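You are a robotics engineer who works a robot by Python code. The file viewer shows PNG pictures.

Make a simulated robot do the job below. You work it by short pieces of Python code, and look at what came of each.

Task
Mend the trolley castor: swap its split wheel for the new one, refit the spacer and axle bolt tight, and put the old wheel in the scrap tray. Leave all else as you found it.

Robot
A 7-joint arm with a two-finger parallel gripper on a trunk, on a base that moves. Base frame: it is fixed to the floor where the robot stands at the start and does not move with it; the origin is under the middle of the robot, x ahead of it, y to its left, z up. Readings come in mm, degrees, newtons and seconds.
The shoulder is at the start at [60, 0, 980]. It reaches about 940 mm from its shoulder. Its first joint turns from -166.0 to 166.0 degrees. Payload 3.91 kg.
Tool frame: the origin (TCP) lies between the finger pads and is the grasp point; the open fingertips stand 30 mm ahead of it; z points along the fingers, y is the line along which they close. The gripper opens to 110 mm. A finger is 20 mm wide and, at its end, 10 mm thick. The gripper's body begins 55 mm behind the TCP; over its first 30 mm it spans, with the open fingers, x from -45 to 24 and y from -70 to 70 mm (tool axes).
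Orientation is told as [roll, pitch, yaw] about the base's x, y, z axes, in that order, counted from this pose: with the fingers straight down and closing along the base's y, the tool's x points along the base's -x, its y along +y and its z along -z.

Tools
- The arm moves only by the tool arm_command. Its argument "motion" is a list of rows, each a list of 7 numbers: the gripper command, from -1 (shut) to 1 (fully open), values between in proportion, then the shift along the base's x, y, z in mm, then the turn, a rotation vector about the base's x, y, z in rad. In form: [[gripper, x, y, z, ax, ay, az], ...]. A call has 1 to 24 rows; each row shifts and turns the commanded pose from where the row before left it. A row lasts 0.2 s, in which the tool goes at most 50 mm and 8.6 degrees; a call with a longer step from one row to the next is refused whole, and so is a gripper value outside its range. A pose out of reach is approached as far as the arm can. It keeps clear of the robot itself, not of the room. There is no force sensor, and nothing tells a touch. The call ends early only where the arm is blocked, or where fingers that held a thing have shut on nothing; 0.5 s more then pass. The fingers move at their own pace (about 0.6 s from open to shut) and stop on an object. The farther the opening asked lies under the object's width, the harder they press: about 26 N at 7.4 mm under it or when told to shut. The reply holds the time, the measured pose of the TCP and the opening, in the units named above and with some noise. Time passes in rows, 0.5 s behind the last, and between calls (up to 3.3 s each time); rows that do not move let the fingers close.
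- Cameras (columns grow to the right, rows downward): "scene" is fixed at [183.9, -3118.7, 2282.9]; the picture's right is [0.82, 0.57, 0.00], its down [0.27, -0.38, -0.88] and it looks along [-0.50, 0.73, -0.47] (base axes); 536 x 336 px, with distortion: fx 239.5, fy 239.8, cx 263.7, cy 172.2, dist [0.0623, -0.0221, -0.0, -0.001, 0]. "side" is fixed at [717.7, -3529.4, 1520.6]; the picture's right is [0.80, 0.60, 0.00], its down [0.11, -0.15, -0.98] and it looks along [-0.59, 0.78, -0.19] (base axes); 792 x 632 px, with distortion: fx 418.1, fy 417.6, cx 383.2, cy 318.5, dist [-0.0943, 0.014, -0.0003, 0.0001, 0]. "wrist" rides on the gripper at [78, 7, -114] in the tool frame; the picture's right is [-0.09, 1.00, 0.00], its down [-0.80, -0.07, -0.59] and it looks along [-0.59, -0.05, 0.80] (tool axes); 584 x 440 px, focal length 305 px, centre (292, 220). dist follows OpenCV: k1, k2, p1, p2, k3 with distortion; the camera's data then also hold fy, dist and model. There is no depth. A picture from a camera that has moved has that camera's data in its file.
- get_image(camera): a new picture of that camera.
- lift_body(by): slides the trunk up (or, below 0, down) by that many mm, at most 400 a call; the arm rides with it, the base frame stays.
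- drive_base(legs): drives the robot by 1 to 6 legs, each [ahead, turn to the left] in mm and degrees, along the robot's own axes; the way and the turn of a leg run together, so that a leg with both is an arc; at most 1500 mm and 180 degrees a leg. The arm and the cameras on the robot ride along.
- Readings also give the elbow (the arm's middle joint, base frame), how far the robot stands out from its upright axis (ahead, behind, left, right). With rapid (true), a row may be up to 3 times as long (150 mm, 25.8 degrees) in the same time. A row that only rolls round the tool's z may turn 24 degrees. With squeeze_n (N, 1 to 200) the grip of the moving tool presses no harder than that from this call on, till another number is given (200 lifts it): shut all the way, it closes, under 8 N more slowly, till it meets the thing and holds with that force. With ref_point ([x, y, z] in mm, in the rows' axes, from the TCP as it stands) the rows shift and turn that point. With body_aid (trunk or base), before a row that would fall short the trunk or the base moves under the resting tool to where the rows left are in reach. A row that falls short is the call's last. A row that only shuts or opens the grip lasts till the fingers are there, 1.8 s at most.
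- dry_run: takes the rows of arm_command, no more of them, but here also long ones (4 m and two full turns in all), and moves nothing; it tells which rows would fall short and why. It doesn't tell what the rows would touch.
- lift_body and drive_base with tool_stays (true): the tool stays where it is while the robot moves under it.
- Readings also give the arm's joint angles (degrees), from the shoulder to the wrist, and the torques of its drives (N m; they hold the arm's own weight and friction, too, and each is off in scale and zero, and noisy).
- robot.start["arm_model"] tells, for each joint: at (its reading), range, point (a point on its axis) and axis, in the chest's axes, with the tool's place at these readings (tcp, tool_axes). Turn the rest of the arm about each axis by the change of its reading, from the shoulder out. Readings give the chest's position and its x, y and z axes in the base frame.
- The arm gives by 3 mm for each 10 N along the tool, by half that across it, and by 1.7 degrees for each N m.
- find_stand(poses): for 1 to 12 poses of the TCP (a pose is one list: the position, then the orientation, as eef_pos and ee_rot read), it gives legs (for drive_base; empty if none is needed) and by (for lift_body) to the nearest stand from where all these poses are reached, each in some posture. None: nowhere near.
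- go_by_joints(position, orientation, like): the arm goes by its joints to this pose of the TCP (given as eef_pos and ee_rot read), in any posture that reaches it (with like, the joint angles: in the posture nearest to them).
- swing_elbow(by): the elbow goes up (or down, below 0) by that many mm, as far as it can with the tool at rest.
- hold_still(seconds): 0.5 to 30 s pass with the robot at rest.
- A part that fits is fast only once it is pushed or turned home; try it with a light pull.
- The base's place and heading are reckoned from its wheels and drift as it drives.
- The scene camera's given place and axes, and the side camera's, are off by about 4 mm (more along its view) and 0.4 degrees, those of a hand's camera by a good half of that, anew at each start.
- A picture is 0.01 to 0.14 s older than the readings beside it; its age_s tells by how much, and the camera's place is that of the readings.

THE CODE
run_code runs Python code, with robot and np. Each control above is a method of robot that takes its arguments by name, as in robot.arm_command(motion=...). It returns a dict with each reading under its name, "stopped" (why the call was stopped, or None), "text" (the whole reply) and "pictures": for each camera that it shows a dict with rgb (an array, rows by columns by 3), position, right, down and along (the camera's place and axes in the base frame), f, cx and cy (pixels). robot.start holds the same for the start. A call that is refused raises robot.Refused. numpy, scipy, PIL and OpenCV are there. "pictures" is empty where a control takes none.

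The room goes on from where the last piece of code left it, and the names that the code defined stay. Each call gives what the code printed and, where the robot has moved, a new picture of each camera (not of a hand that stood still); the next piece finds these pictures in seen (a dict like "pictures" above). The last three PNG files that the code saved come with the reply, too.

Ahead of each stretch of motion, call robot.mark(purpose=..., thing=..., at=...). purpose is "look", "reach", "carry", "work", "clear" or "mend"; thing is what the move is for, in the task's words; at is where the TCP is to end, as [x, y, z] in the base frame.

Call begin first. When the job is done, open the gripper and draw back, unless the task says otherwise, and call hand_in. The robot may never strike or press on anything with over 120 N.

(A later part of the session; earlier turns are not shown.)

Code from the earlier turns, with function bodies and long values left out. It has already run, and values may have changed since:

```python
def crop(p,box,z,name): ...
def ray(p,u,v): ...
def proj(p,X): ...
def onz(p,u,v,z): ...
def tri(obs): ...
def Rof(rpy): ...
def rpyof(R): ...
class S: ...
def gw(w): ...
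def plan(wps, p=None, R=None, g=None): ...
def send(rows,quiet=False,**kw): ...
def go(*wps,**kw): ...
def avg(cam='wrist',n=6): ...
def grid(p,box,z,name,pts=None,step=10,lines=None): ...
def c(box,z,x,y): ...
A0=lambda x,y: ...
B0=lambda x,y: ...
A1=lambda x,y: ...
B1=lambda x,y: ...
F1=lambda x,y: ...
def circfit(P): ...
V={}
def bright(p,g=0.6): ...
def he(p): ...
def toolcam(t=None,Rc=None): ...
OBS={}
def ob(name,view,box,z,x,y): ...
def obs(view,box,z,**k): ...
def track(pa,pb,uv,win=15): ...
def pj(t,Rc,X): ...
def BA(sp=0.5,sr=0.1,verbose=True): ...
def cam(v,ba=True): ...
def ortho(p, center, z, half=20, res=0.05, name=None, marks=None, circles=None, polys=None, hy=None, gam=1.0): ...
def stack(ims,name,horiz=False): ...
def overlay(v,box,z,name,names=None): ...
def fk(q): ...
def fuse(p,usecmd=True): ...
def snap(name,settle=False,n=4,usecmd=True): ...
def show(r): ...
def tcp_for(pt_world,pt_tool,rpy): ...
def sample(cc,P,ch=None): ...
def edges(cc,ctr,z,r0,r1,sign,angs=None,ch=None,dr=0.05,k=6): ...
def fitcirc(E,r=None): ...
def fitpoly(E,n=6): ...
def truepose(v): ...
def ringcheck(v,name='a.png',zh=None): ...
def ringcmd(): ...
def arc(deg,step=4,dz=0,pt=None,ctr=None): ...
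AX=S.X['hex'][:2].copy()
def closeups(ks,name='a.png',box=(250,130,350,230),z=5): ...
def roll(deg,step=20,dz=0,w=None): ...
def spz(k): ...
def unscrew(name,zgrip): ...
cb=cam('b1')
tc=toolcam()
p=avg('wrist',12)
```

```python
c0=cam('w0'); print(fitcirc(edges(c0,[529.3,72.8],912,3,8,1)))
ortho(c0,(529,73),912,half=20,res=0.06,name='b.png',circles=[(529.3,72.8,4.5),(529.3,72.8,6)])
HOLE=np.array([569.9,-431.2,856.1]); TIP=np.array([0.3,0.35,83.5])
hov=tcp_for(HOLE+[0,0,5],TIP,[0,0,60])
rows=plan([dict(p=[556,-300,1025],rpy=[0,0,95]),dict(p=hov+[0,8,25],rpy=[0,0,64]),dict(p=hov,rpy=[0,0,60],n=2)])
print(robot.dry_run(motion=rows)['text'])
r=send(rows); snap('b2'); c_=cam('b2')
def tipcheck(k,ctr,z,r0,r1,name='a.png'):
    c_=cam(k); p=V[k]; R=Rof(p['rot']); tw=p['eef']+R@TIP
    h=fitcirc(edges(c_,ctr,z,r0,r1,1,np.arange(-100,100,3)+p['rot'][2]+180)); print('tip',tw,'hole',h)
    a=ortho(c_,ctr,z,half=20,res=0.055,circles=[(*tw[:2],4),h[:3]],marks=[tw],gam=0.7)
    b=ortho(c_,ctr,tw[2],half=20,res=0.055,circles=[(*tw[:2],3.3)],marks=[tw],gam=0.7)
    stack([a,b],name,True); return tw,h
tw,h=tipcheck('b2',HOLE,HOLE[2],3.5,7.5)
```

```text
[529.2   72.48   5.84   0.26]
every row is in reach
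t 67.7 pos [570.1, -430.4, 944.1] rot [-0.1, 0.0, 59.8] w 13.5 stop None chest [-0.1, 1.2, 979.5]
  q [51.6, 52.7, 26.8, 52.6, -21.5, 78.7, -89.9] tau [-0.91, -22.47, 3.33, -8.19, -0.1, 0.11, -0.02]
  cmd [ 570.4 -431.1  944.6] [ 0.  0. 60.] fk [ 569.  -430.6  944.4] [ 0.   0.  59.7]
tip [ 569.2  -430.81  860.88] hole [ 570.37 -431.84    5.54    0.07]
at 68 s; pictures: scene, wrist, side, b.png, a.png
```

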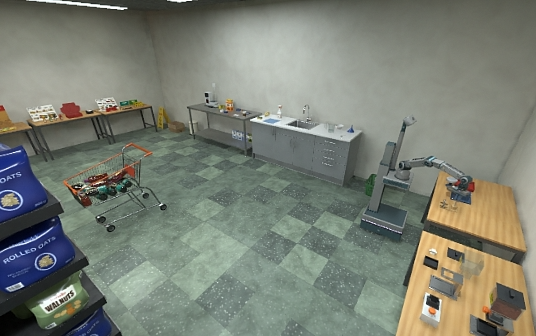

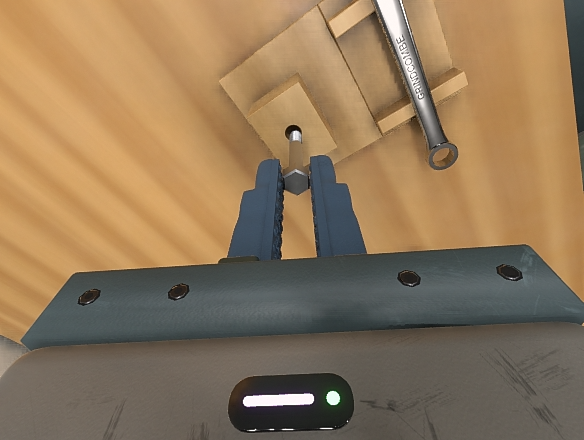

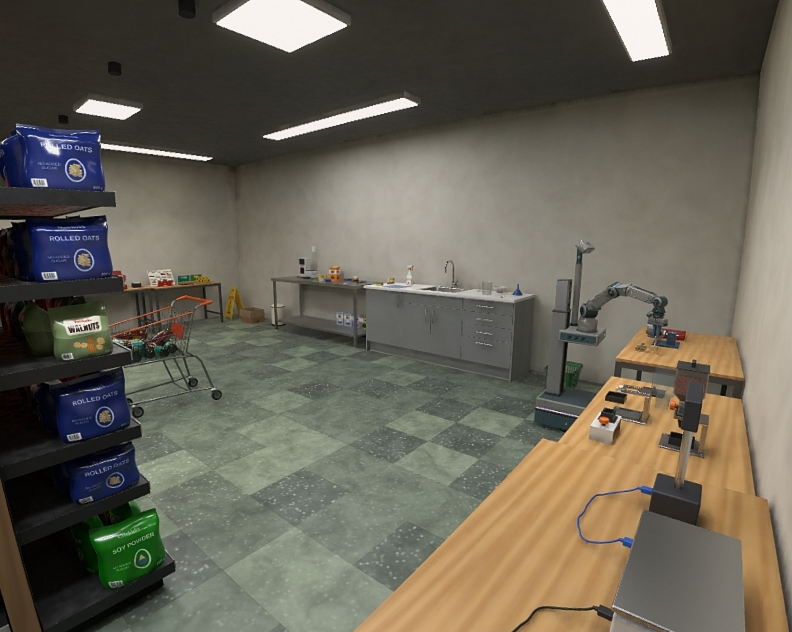

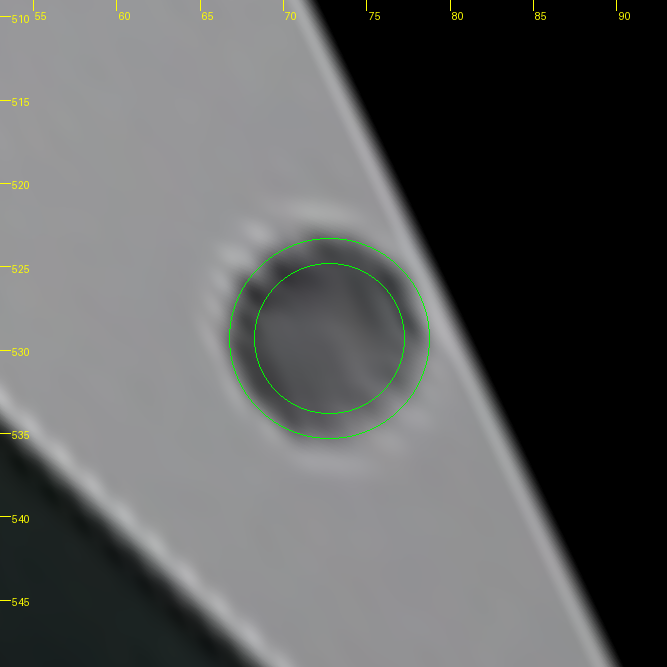

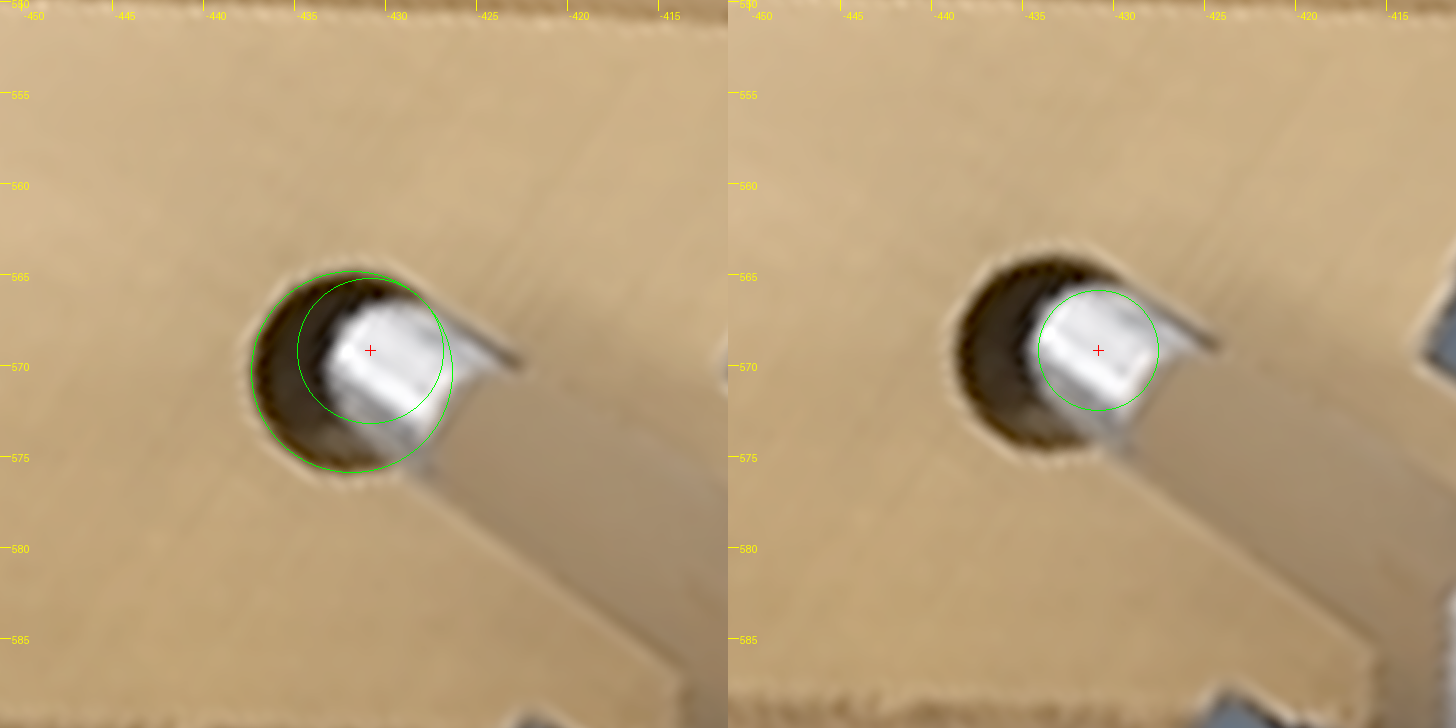

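```python
r=go(dict(p=S.p+[1.15,-1.0,-2.5],n=1),dict(p=S.p+[1.15,-1.0,-9],n=2),dict(p=S.p+[1.15,-1.0,-26],n=2))
snap('b3'); 
if abs(V['b3']['eef'][2]-S.p[2])<1:
    r=go(dict(p=S.p+[0,0,-5],n=2)); snap('b4')
    closeups(['b2','b3','b4'],box=(250,110,350,210))
```

```text
t 69.1 pos [570.6, -432.0, 918.6] rot [0.1, 0.0, 59.9] w 13.5 stop None chest [-0.1, 1.0, 979.5]
  q [51.7, 54.0, 26.3, 54.3, -21.8, 75.9, -89.7] tau [-1.21, -22.88, 3.63, -8.48, -0.1, 0.02, 0.02]
  cmd [ 571.5 -432.1  918.6] [ 0.  0. 60.] fk [ 569.6 -432.3  919. ] [ 0.1  0.1 59.8]
t 69.7 pos [570.7, -431.1, 914.5] rot [0.1, 0.0, 59.9] w 13.5 stop None chest [-0.2, 1.1, 979.5]
  q [51.7, 54.1, 26.3, 55.0, -21.8, 75.1, -89.6] tau [-0.19, -23.16, 3.44, -7.96, -0.09, 0.03, 0.02]
  cmd [ 571.5 -432.1  913.6] [ 0.  0. 60.] fk [ 570.4 -430.7  913.9] [ 0.1 -0.  60. ]
at 70 s; pictures: scene, wrist, side, a.png
```

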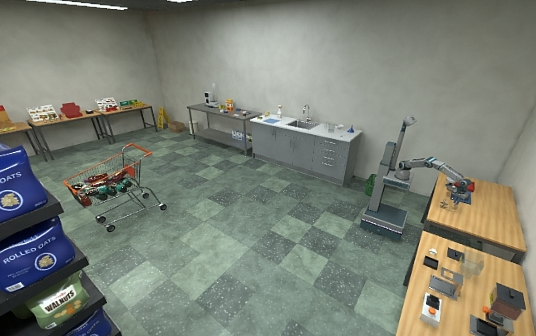

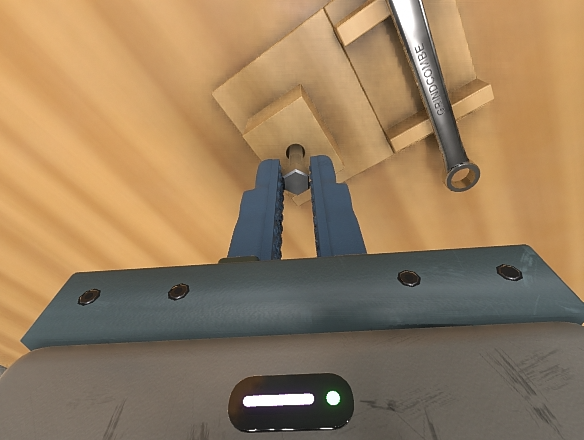

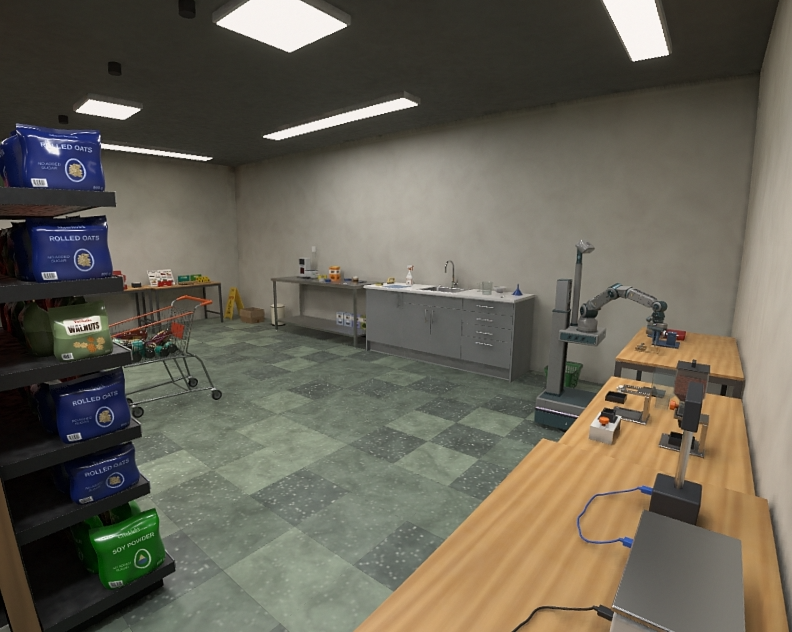

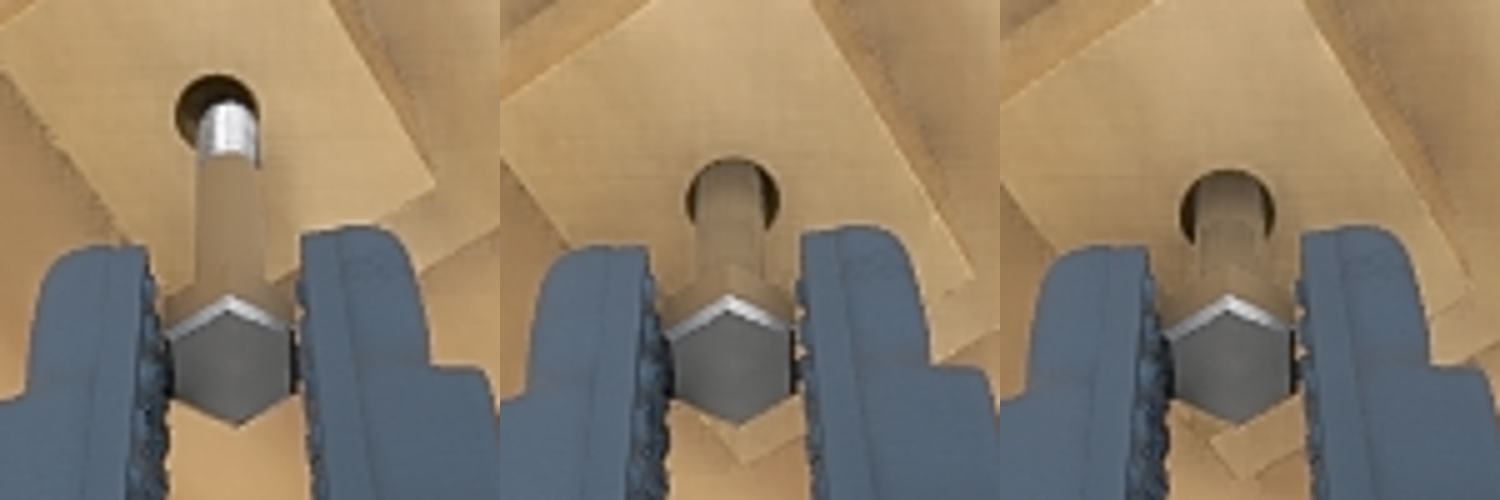

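```python
r=go(dict(p=S.p+[0,0,-3.5],n=1)); snap('b5')
robot.mark(purpose='clear',thing='axle bolt',at=(S.p+[0,0,25]).round(1).tolist())
r=go(dict(w=36,n=1)); snap('b6')
closeups(['b4','b5','b6'],box=(250,110,350,210))
```

```text
t 70.2 pos [571.1, -430.8, 910.6] rot [0.1, 0.0, 59.9] w 13.5 stop None chest [-0.1, 1.1, 979.5]
  q [51.8, 54.3, 26.2, 55.2, -21.8, 74.8, -89.6] tau [-0.47, -22.11, 3.62, -8.45, -0.05, 0.09, -0.01]
  cmd [ 571.5 -432.1  910.1] [ 0.  0. 60.] fk [ 569.5 -431.6  910.3] [ 0.2 -0.  59.9]
t 70.7 pos [570.1, -432.2, 908.4] rot [0.1, 0.0, 59.9] w 35.4 stop None chest [-0.2, 1.1, 979.5]
  q [51.8, 54.4, 26.2, 55.2, -21.9, 74.7, -89.6] tau [-0.46, -23.25, 3.56, -8.1, -0.09, 0.08, -0.03]
  cmd [ 571.5 -432.1  910.1] [ 0.  0. 60.] fk [ 569.5 -432.   909.1] [ 0.2  0.  59.9]
at 71 s; pictures: scene, wrist, side, a.png
```

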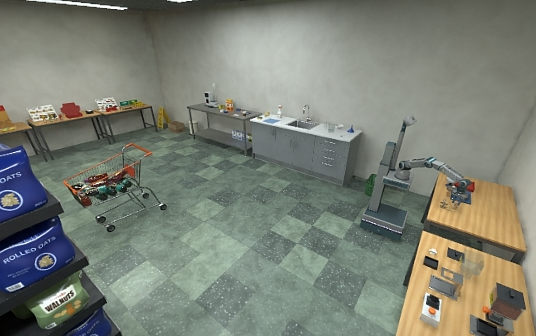

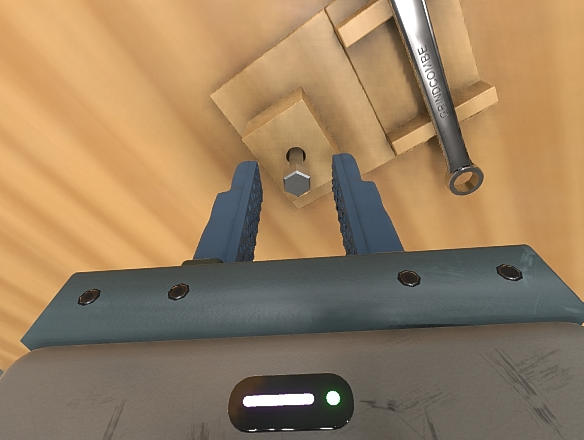

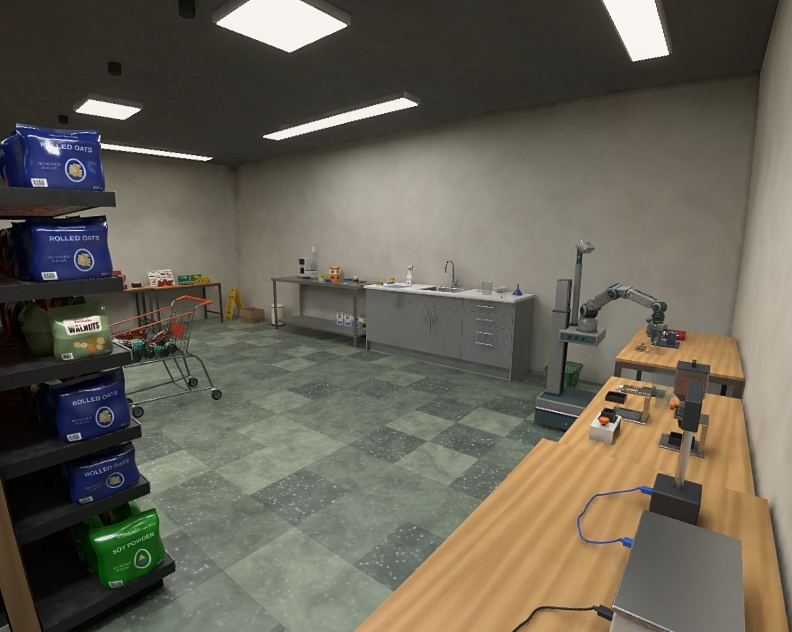

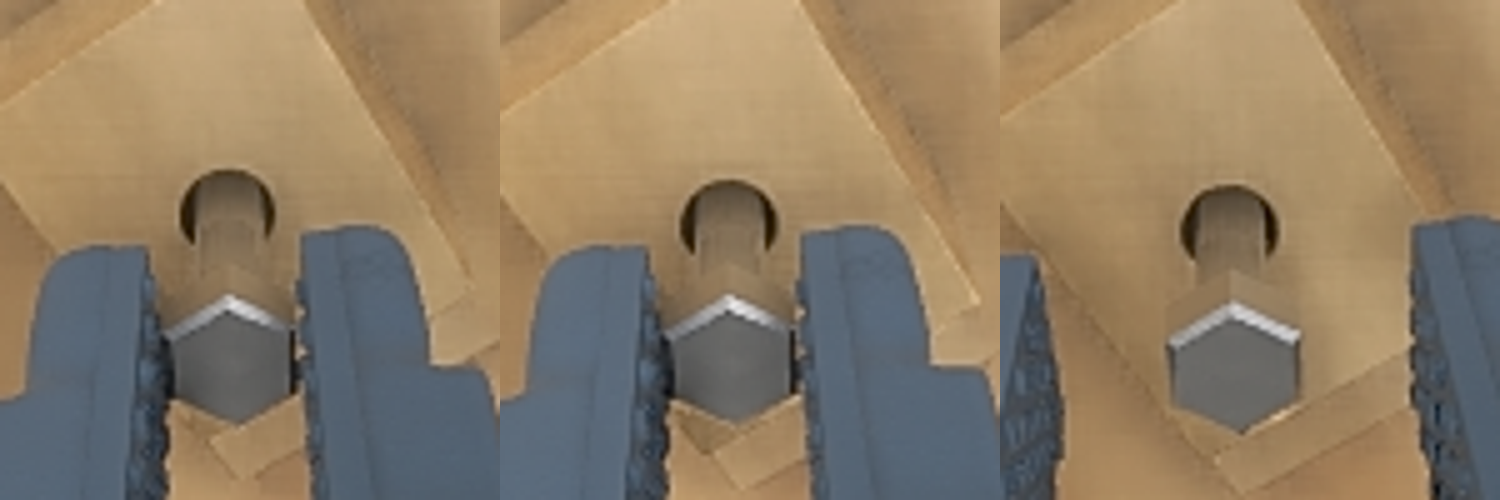

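```python
robot.mark(purpose='reach',thing='split wheel',at=[539,-150,925])
r=go(dict(p=S.p+[0,0,28]),dict(p=[560,-330,985],rpy=[0,0,36],w=60),dict(p=[541,-170,990],rpy=[0,0,2],w=110),dict(p=[539.3,-150.5,966],rpy=[0,0,-2]))
snap('s1',n=12); c_=cam('s1')
crop(bright(V['s1'],0.6),(266,130,326,190),16,'a.png')
ortho(c_,AX,912,half=70,res=0.15,name='b.png',circles=[(*AX,40),(*AX,48),(*AX,50)])
```

```text
t 73.4 pos [537.6, -147.5, 965.9] rot [-0.1, 0.1, -2.2] w 109.8 stop None chest [-0.2, 1.1, 979.7]
  q [32.5, 23.4, 19.8, 98.2, -9.2, 60.0, -7.3] tau [-0.25, -14.63, 2.47, -7.99, 0.05, 0.2, -0.01]
  cmd [ 539.3 -150.5  966. ] [ 0.  0. -2.] fk [ 537.1 -148.9  966.7] [-0.2  0.1 -2.3]
at 73 s; pictures: scene, wrist, side, a.png, b.png
```

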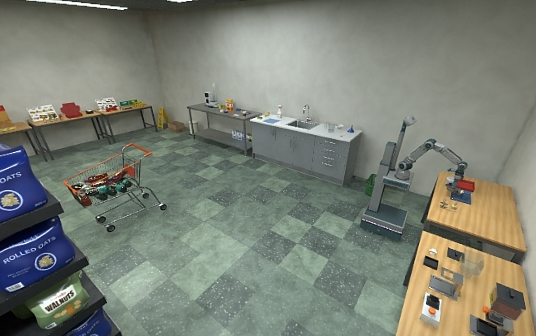

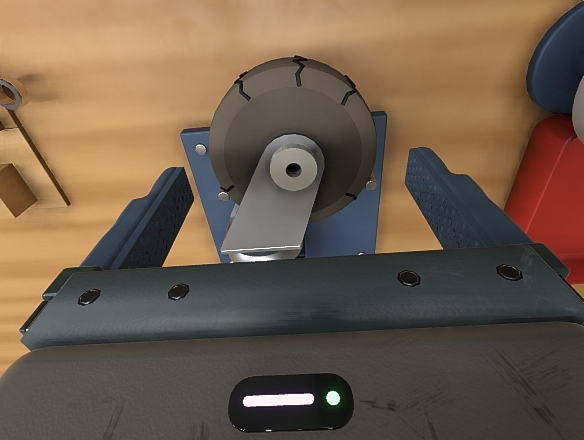

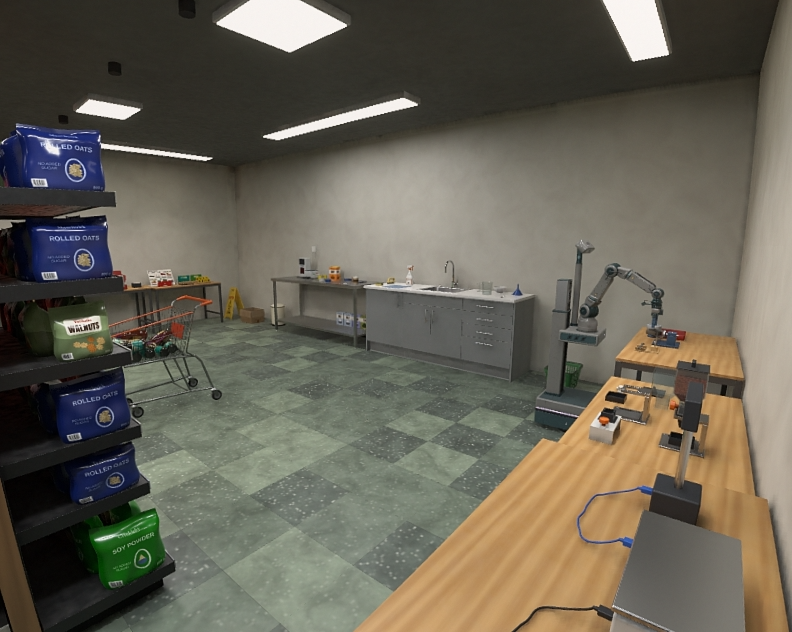

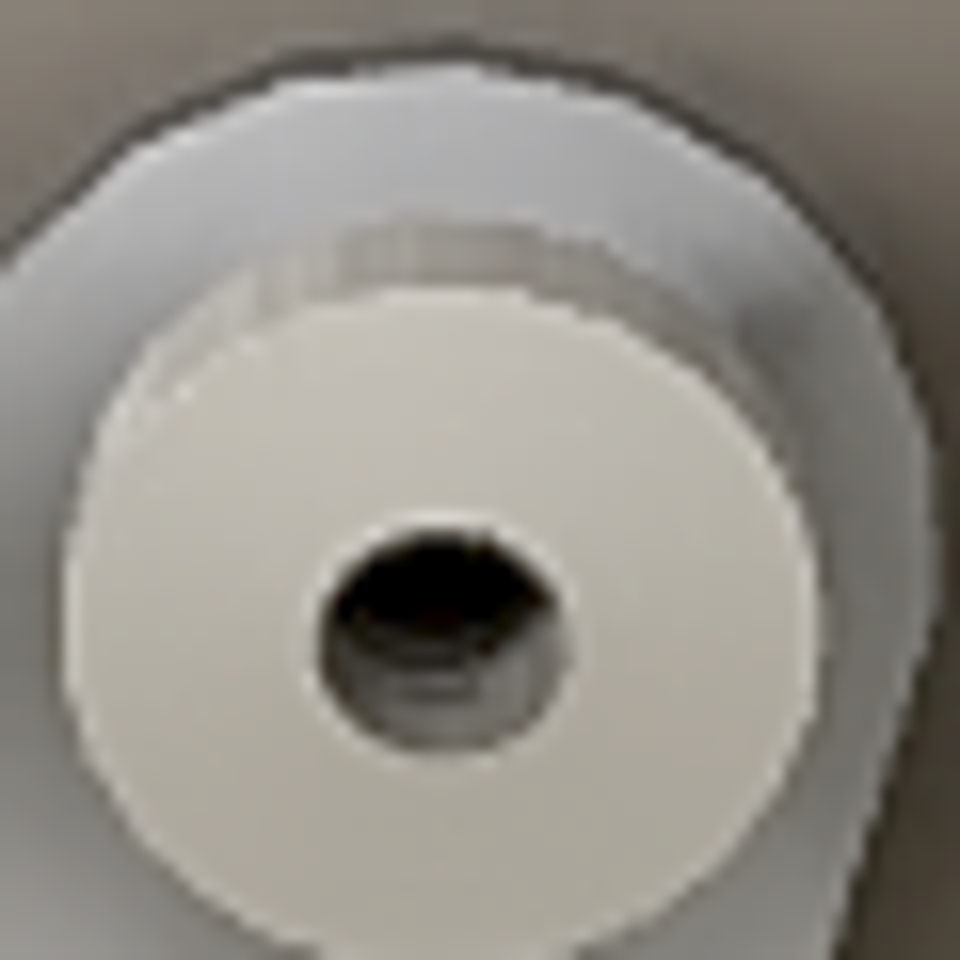

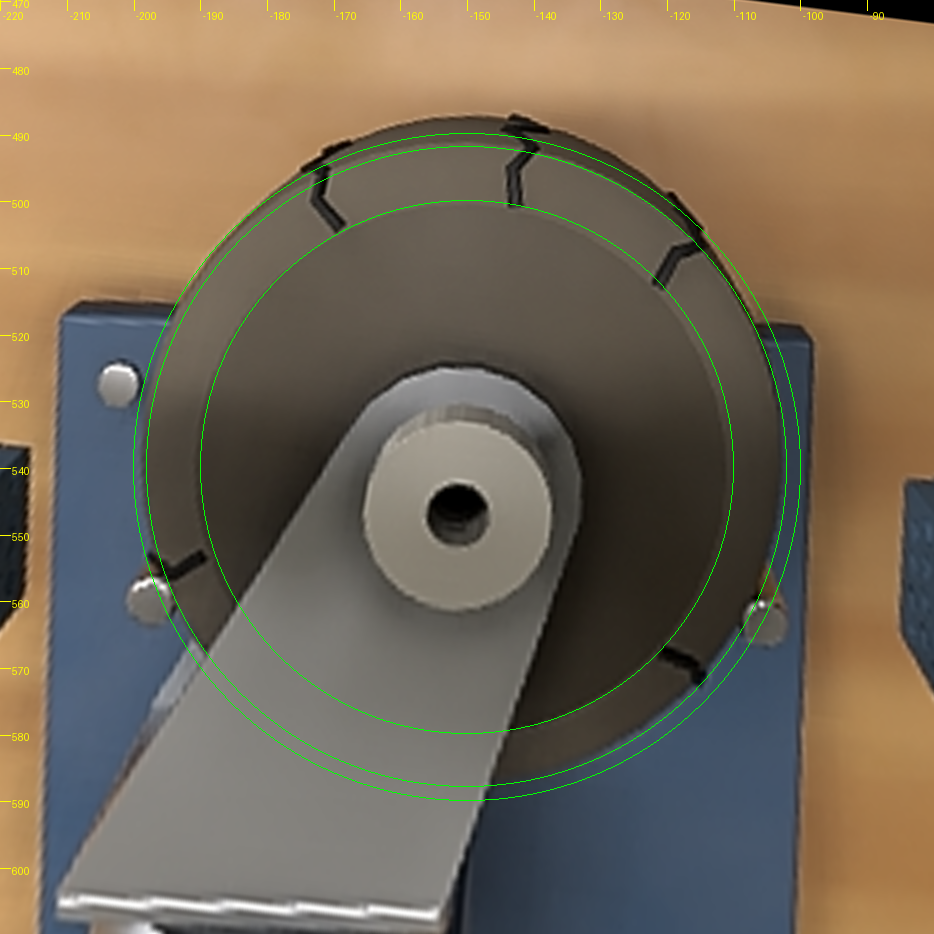

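```python
def obs_ortho(v,cc,center,z,half,res,hy=None,**k):
    hy=hy or half
    for n,(x,y) in k.items():
        OBS.setdefault(n,{})[v]=tuple(proj(cc,[center[0]-half+y*res,center[1]-hy+x*res,z])[0])
obs_ortho('s1',c_,AX,912,70,0.15,crack1=(342,229),crack2=(515,207),crack3=(658,286),crack4=(204,555),pin1=(149,601),pin2=(765,623),screw=(118,386))
BA(0.5,0.1,False); pt,Rt=truepose('s1'); print(pt,rpyof(Rt)); c_=cam('s1')
wc=fitcirc(edges(c_,AX,912,38,42,1,np.arange(30,290,2),k=12)); print('wheel',wc,'spacer bore',fitcirc(edges(c_,AX,925,3,6,1)))
d=np.r_[wc[:2],913]-pt; print(d)
r=go(dict(p=S.p+[d[0]*0.8,d[1]*0.8,-18],n=1),dict(p=S.p+[d[0]*0.8,d[1]*0.8,d[2]],n=2)); snap('s2'); c_=cam('s2')
wc=fitcirc(edges(c_,AX,912,38,42,1,np.arange(110,250,2),k=12),40); print('wheel',wc,V['s2']['eef'],'spacer bore',fitcirc(edges(c_,AX,925,3,6,1)))
crop(V['s2'],(140,50,460,280),4,'a.png')
```

```text
t [  74.1     4.68 -109.22] rot [0.11 0.03 0.  ] fing [ 9.77  0.95 29.79] sd [0.33 0.24 0.78 0.07 0.09 0.07 0.08 0.13 0.7 ] cost 38.68422801796285
[ 537.45 -148.38  966.01] [-0.15  0.16 -2.26]
wheel [ 539.72 -150.5    39.73    0.08] spacer bore [ 539.87 -150.03    4.31    0.07]
[  2.27  -2.12 -53.01]
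t 74.4 pos [539.4, -152.0, 912.2] rot [-0.1, 0.2, -2.1] w 109.8 stop None chest [-0.2, 1.2, 979.7]
  q [31.6, 27.7, 18.5, 101.3, -10.8, 52.9, -6.4] tau [-0.45, -16.5, 2.13, -7.57, -0.09, -0.03, -0.02]
  cmd [ 541.1 -152.2  913. ] [ 0.  0. -2.] fk [ 539.3 -151.3  912.4] [-0.1  0.2 -2.1]
wheel [ 540.01 -150.46   40.      0.11] [ 539.76 -151.71  912.49] spacer bore [ 539.71 -150.      4.33    0.05]
at 74 s; pictures: scene, wrist, side, a.png
```

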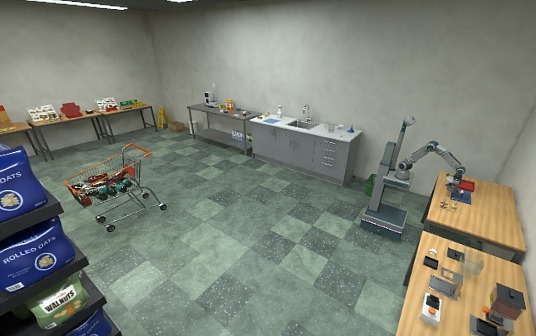

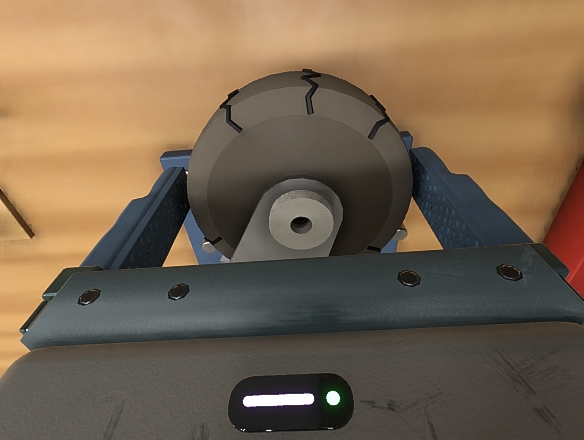

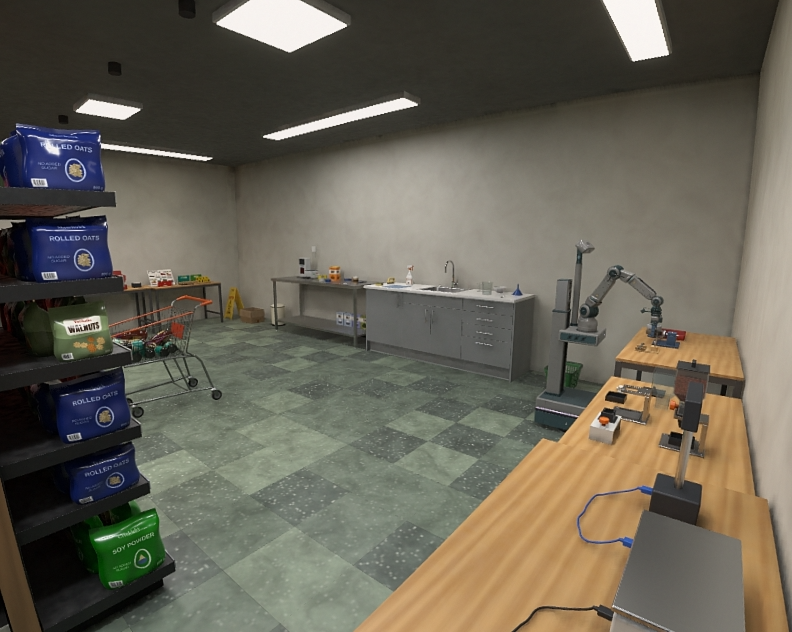

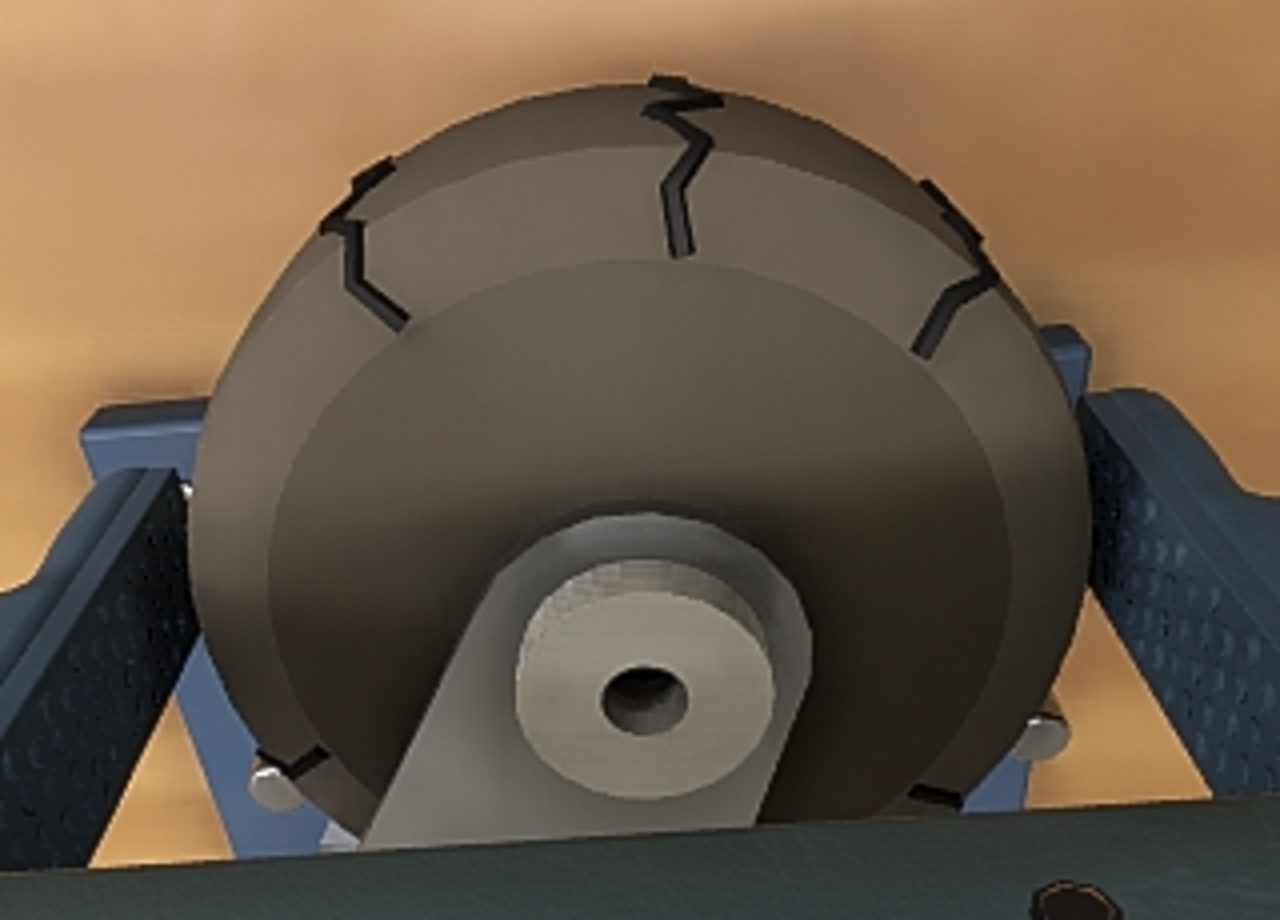

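```python
r=go(dict(p=S.p+[0,1.1,0],w=104,n=1),dict(w=0,n=1)); snap('s3')
S.wheelcmd=S.p.copy()
DIR=np.array([-np.cos(np.radians(-2)),-np.sin(np.radians(-2)),0])
assert 95<r['grip_width']<103
robot.mark(purpose='carry',thing='split wheel to the scrap tray',at=[653,138,862])
r=go(dict(p=S.p+DIR*4+[0,0,1],n=1),dict(p=S.p+DIR*12+[0,0,1.2],n=1)); snap('s4'); c_=cam('s4')
print('spacer bore',fitcirc(edges(c_,AX,925,3,6,1)))
closeups(['s3','s4'],box=(170,50,430,270),z=3)
```

```text
t 75.3 pos [540.4, -150.2, 912.8] rot [-0.1, 0.1, -2.1] w 99.5 stop None chest [-0.2, 1.2, 979.7]
  q [31.5, 27.7, 18.5, 101.3, -10.8, 52.9, -6.3] tau [-0.71, -16.0, 2.24, -7.36, -0.09, 0.0, 0.02]
  cmd [ 541.1 -151.1  913. ] [ 0.  0. -2.] fk [ 539.5 -150.5  912.4] [-0.1  0.2 -2.1]
t 76.2 pos [528.4, -149.1, 913.2] rot [-0.1, 0.1, -2.1] w 99.5 stop None chest [-0.0, 1.1, 979.7]
  q [32.1, 26.1, 18.5, 103.7, -10.4, 51.8, -6.7] tau [-0.84, -16.3, 2.4, -8.11, -0.07, 0.22, 0.03]
  cmd [ 529.1 -150.7  914.2] [ 0.  0. -2.] fk [ 528.3 -149.9  913.5] [-0.1 -0.  -2.2]
spacer bore [ 540.03 -149.74    4.37    0.06]
at 76 s; pictures: scene, wrist, side, a.png
```

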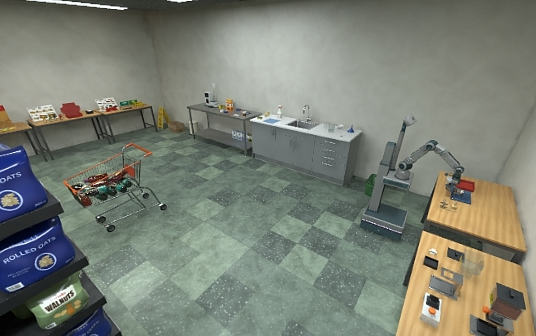

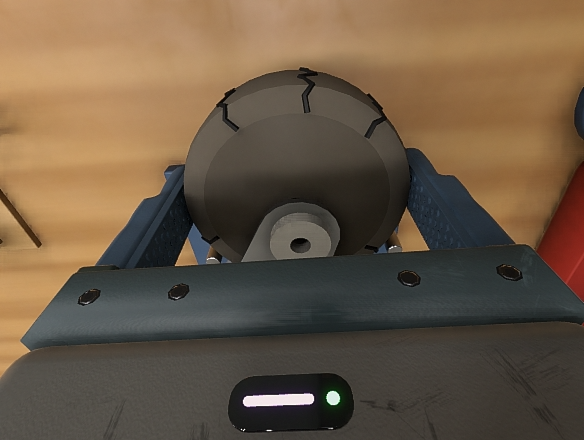

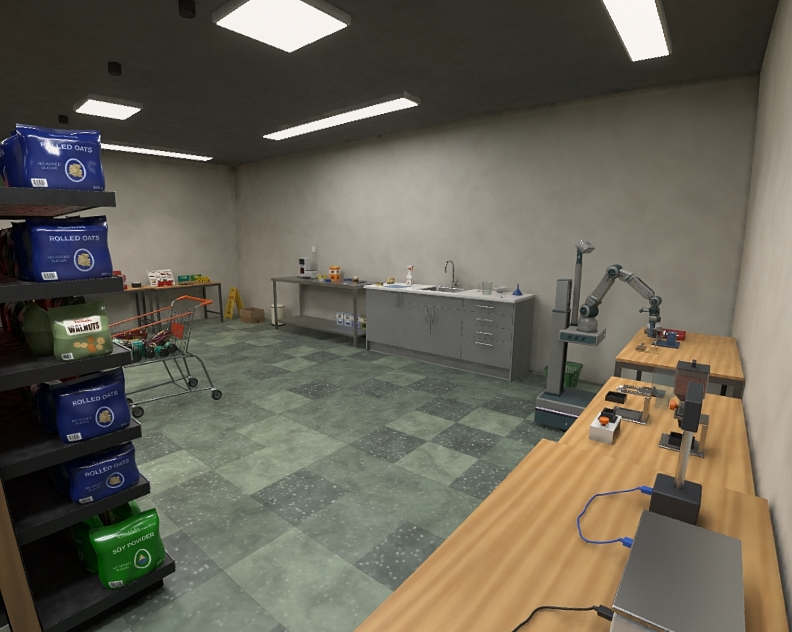

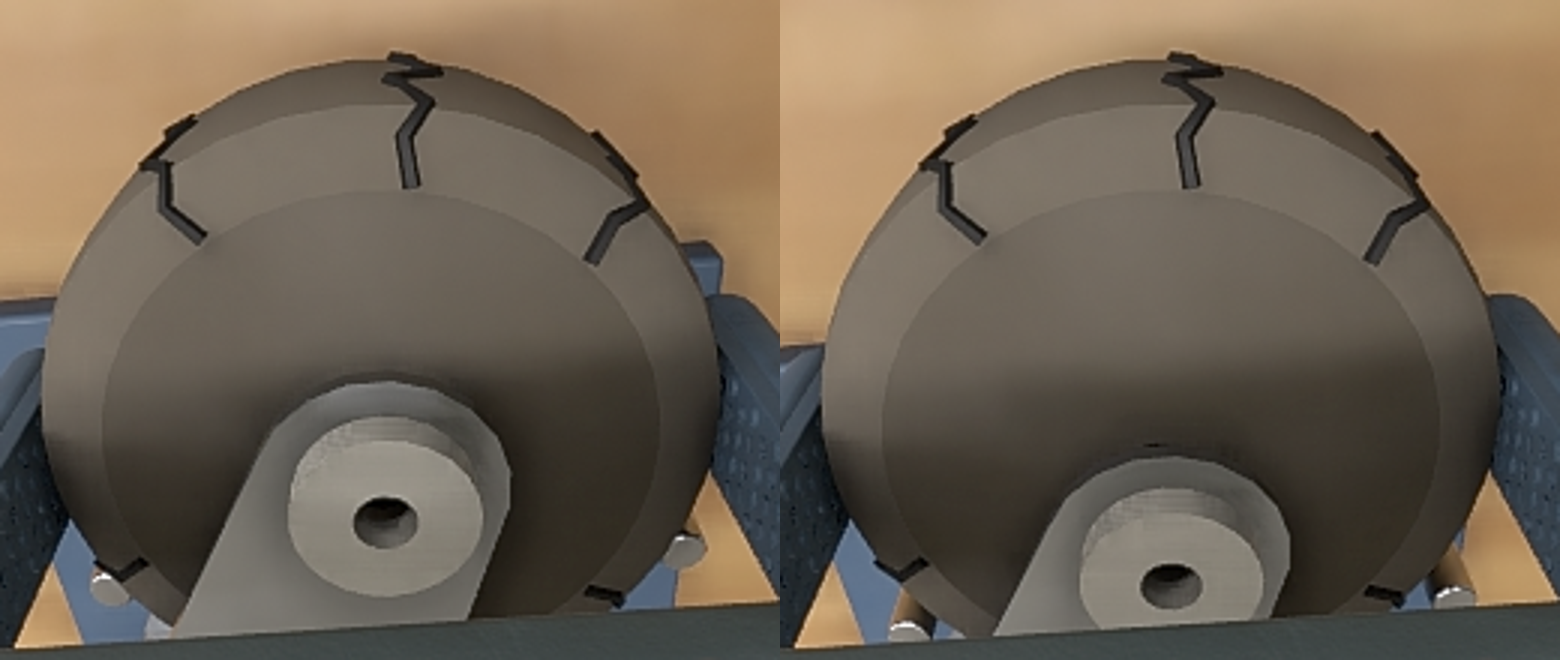

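```python
rows=plan([dict(p=S.p+DIR*66,v=24),dict(p=[462,-115,960],n=2),dict(p=[520,0,985]),dict(p=[635,122,972]),dict(p=[654,138,925])])
print(robot.dry_run(motion=rows)['text'])
r=send(rows); snap('t1'); c_=cam('t1')
ortho(c_,(640,130),860,half=110,hy=130,res=0.3,name='a.png',circles=[(*V['t1']['eef'][:2],50)])
tc=toolcam(); tc['rgb']=V['t1']['rgb']; print('old bore in tool',fitcirc(edges(tc,[0,0],0.7,4,8,1)))
```

```text
every row is in reach
t 79.9 pos [650.9, 139.9, 924.5] rot [-0.2, 0.1, -2.1] w 99.5 stop None chest [0.5, -0.1, 980.0]
  q [1.0, 42.7, 24.3, 74.5, -17.8, 66.6, 26.7] tau [-0.52, -21.45, 3.92, -8.5, 0.06, 0.0, -0.04]
  cmd [654. 138. 925.] [ 0.  0. -2.] fk [652.1 139.1 924.3] [-0.1  0.1 -2. ]
old bore in tool [-0.89 -0.63  5.46  0.28]
at 80 s; pictures: scene, wrist, side, a.png
```

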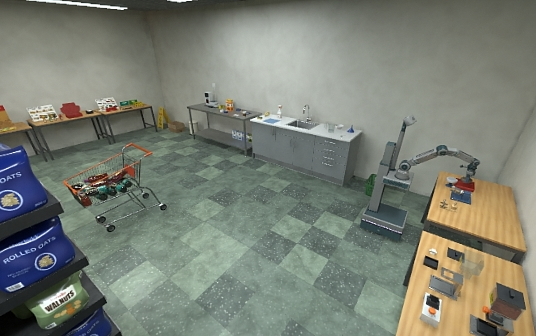

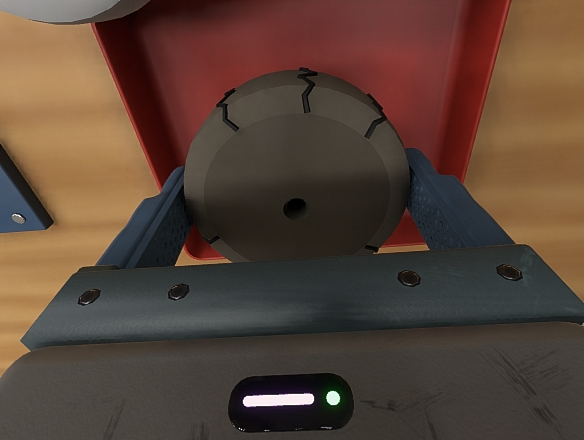

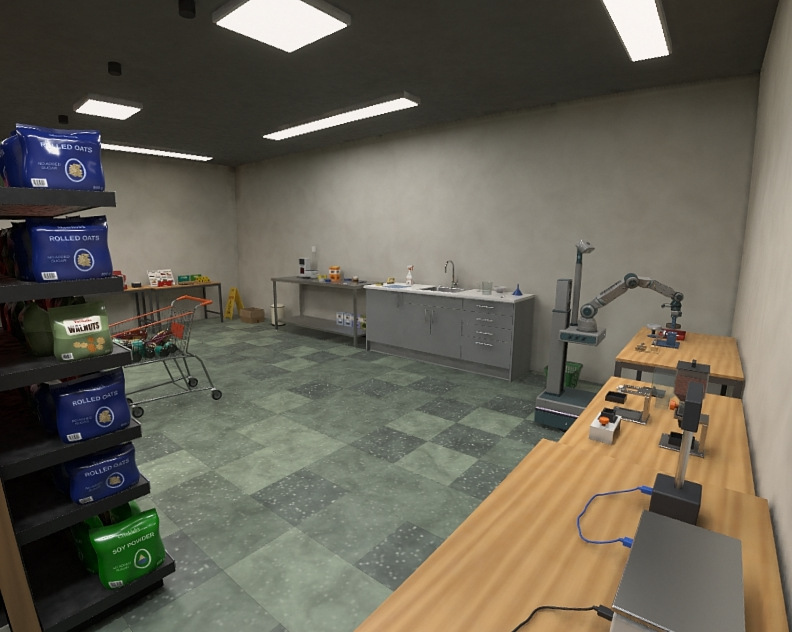

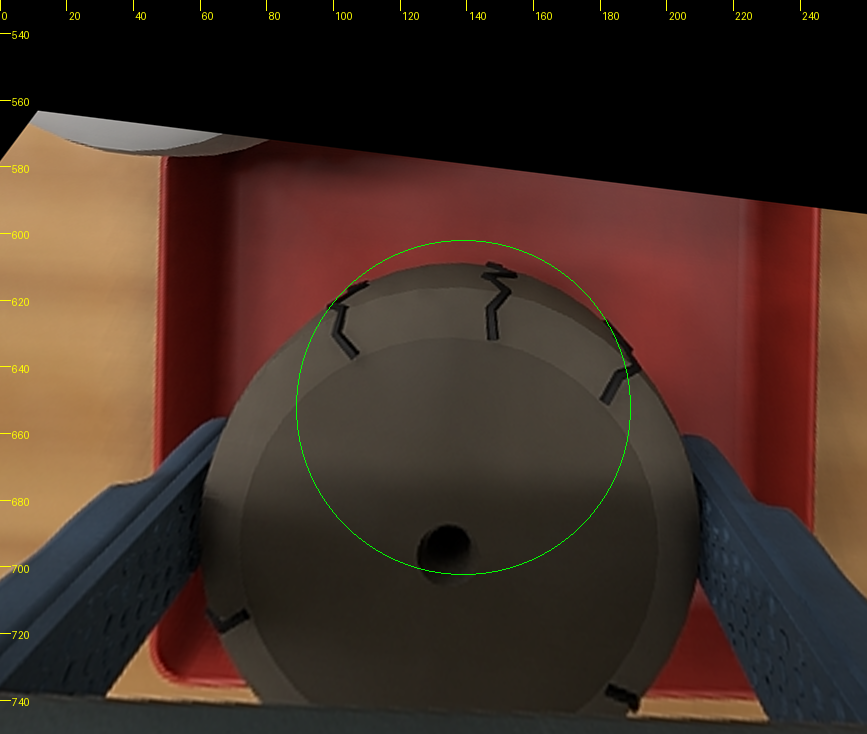

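```python
r=go(dict(p=[658,142,872],n=2),dict(p=[658,142,860],n=2)); snap('t2')
```

```text
t 81.1 pos [658.1, 143.1, 860.5] rot [-0.2, 0.1, -2.1] w 99.5 stop None chest [0.6, -0.0, 980.0]
  q [-0.3, 47.6, 22.4, 76.3, -19.1, 59.9, 27.9] tau [-1.02, -21.54, 3.69, -8.58, -0.05, 0.19, 0.03]
  cmd [658. 142. 860.] [ 0.  0. -2.] fk [657.5 142.9 860.1] [-0.1  0.1 -2.2]
at 81 s; pictures: scene, wrist, side
```

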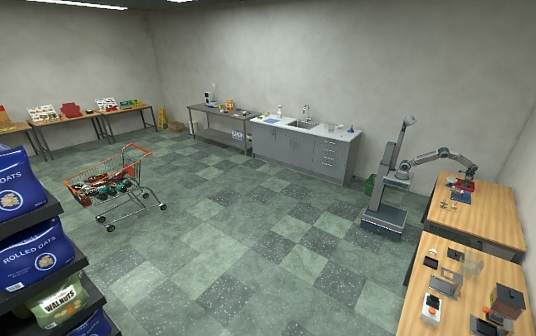

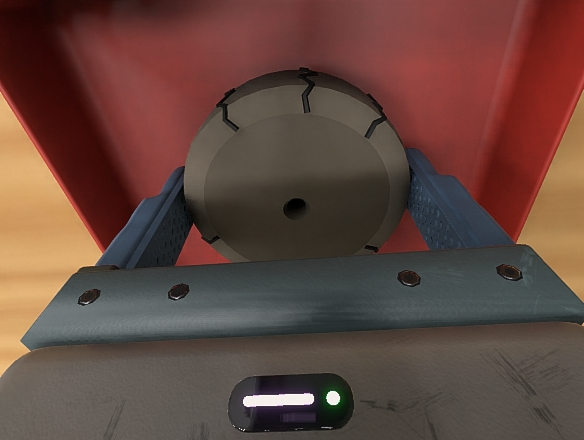

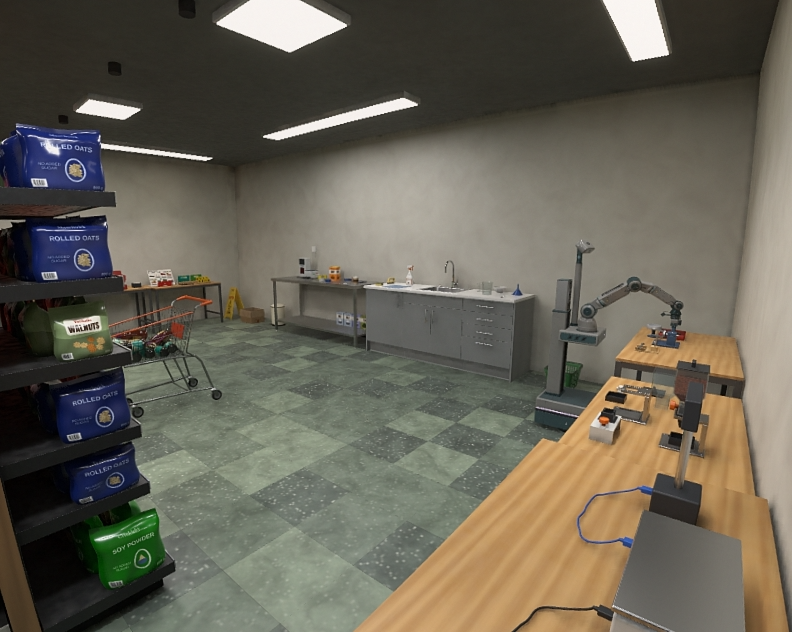

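```python
robot.mark(purpose='clear',thing='split wheel',at=[658,142,910])
r=go(dict(p=[658,142,859],n=1),dict(w=110,n=1)); snap('t3')
robot.mark(purpose='reach',thing='new wheel',at=[528,71,913])
r=go(dict(p=[658,142,905],n=2),dict(p=[630,128,962],n=2),dict(p=[529,71,966])); snap('n1'); c_=cam('n1')
closeups(['t2','t3'],box=(170,50,430,270),z=3)
NW=np.array([528.5,71.])
for z in (908,912,916):
    print(z,'bore',fitcirc(edges(c_,NW,z,2,10,1)),'hub',fitcirc(edges(c_,NW,z,35,44,1,k=12)),'w0',onz(cam('w0'),490+692/8,170+664/8,z))
ortho(c_,NW,912,half=70,res=0.15,name='b.png',circles=[(*NW,40),(*NW,50)])
```

```text
t 81.7 pos [657.8, 143.3, 858.9] rot [-0.2, 0.1, -2.1] w 110.1 stop None chest [0.6, -0.1, 980.1]
  q [-0.4, 47.7, 22.4, 76.4, -19.2, 59.8, 28.0] tau [-1.09, -21.07, 3.33, -7.33, -0.06, 0.14, -0.01]
  cmd [658. 142. 859.] [ 0.  0. -2.] fk [656.8 143.8 858.5] [-0.2  0.2 -2.1]
t 83.6 pos [527.7, 70.3, 964.3] rot [-0.1, -0.1, -2.1] w 110.1 stop None chest [0.8, -0.0, 979.9]
  q [13.3, 20.7, 27.2, 104.0, -11.1, 57.9, 20.5] tau [-0.76, -13.77, 2.09, -7.81, -0.13, 0.14, 0.05]
  cmd [529.  71. 966.] [ 0.  0. -2.] fk [527.6  70.3 964.1] [-0.1 -0.  -2.2]
908 bore [530.2   68.97   5.46   0.2 ] hub [529.17  69.85  40.68   0.07] w0 [533.57  77.   908.  ]
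912 bore [528.48  69.26   5.4    0.21] hub [527.33  70.05  39.68   0.08] w0 [529.47  72.32 912.  ]
916 bore [526.69  70.09   5.71   0.15] hub [525.56  70.22  38.72   0.09] w0 [525.38  67.64 916.  ]
at 84 s; pictures: scene, wrist, side, a.png, b.png
```

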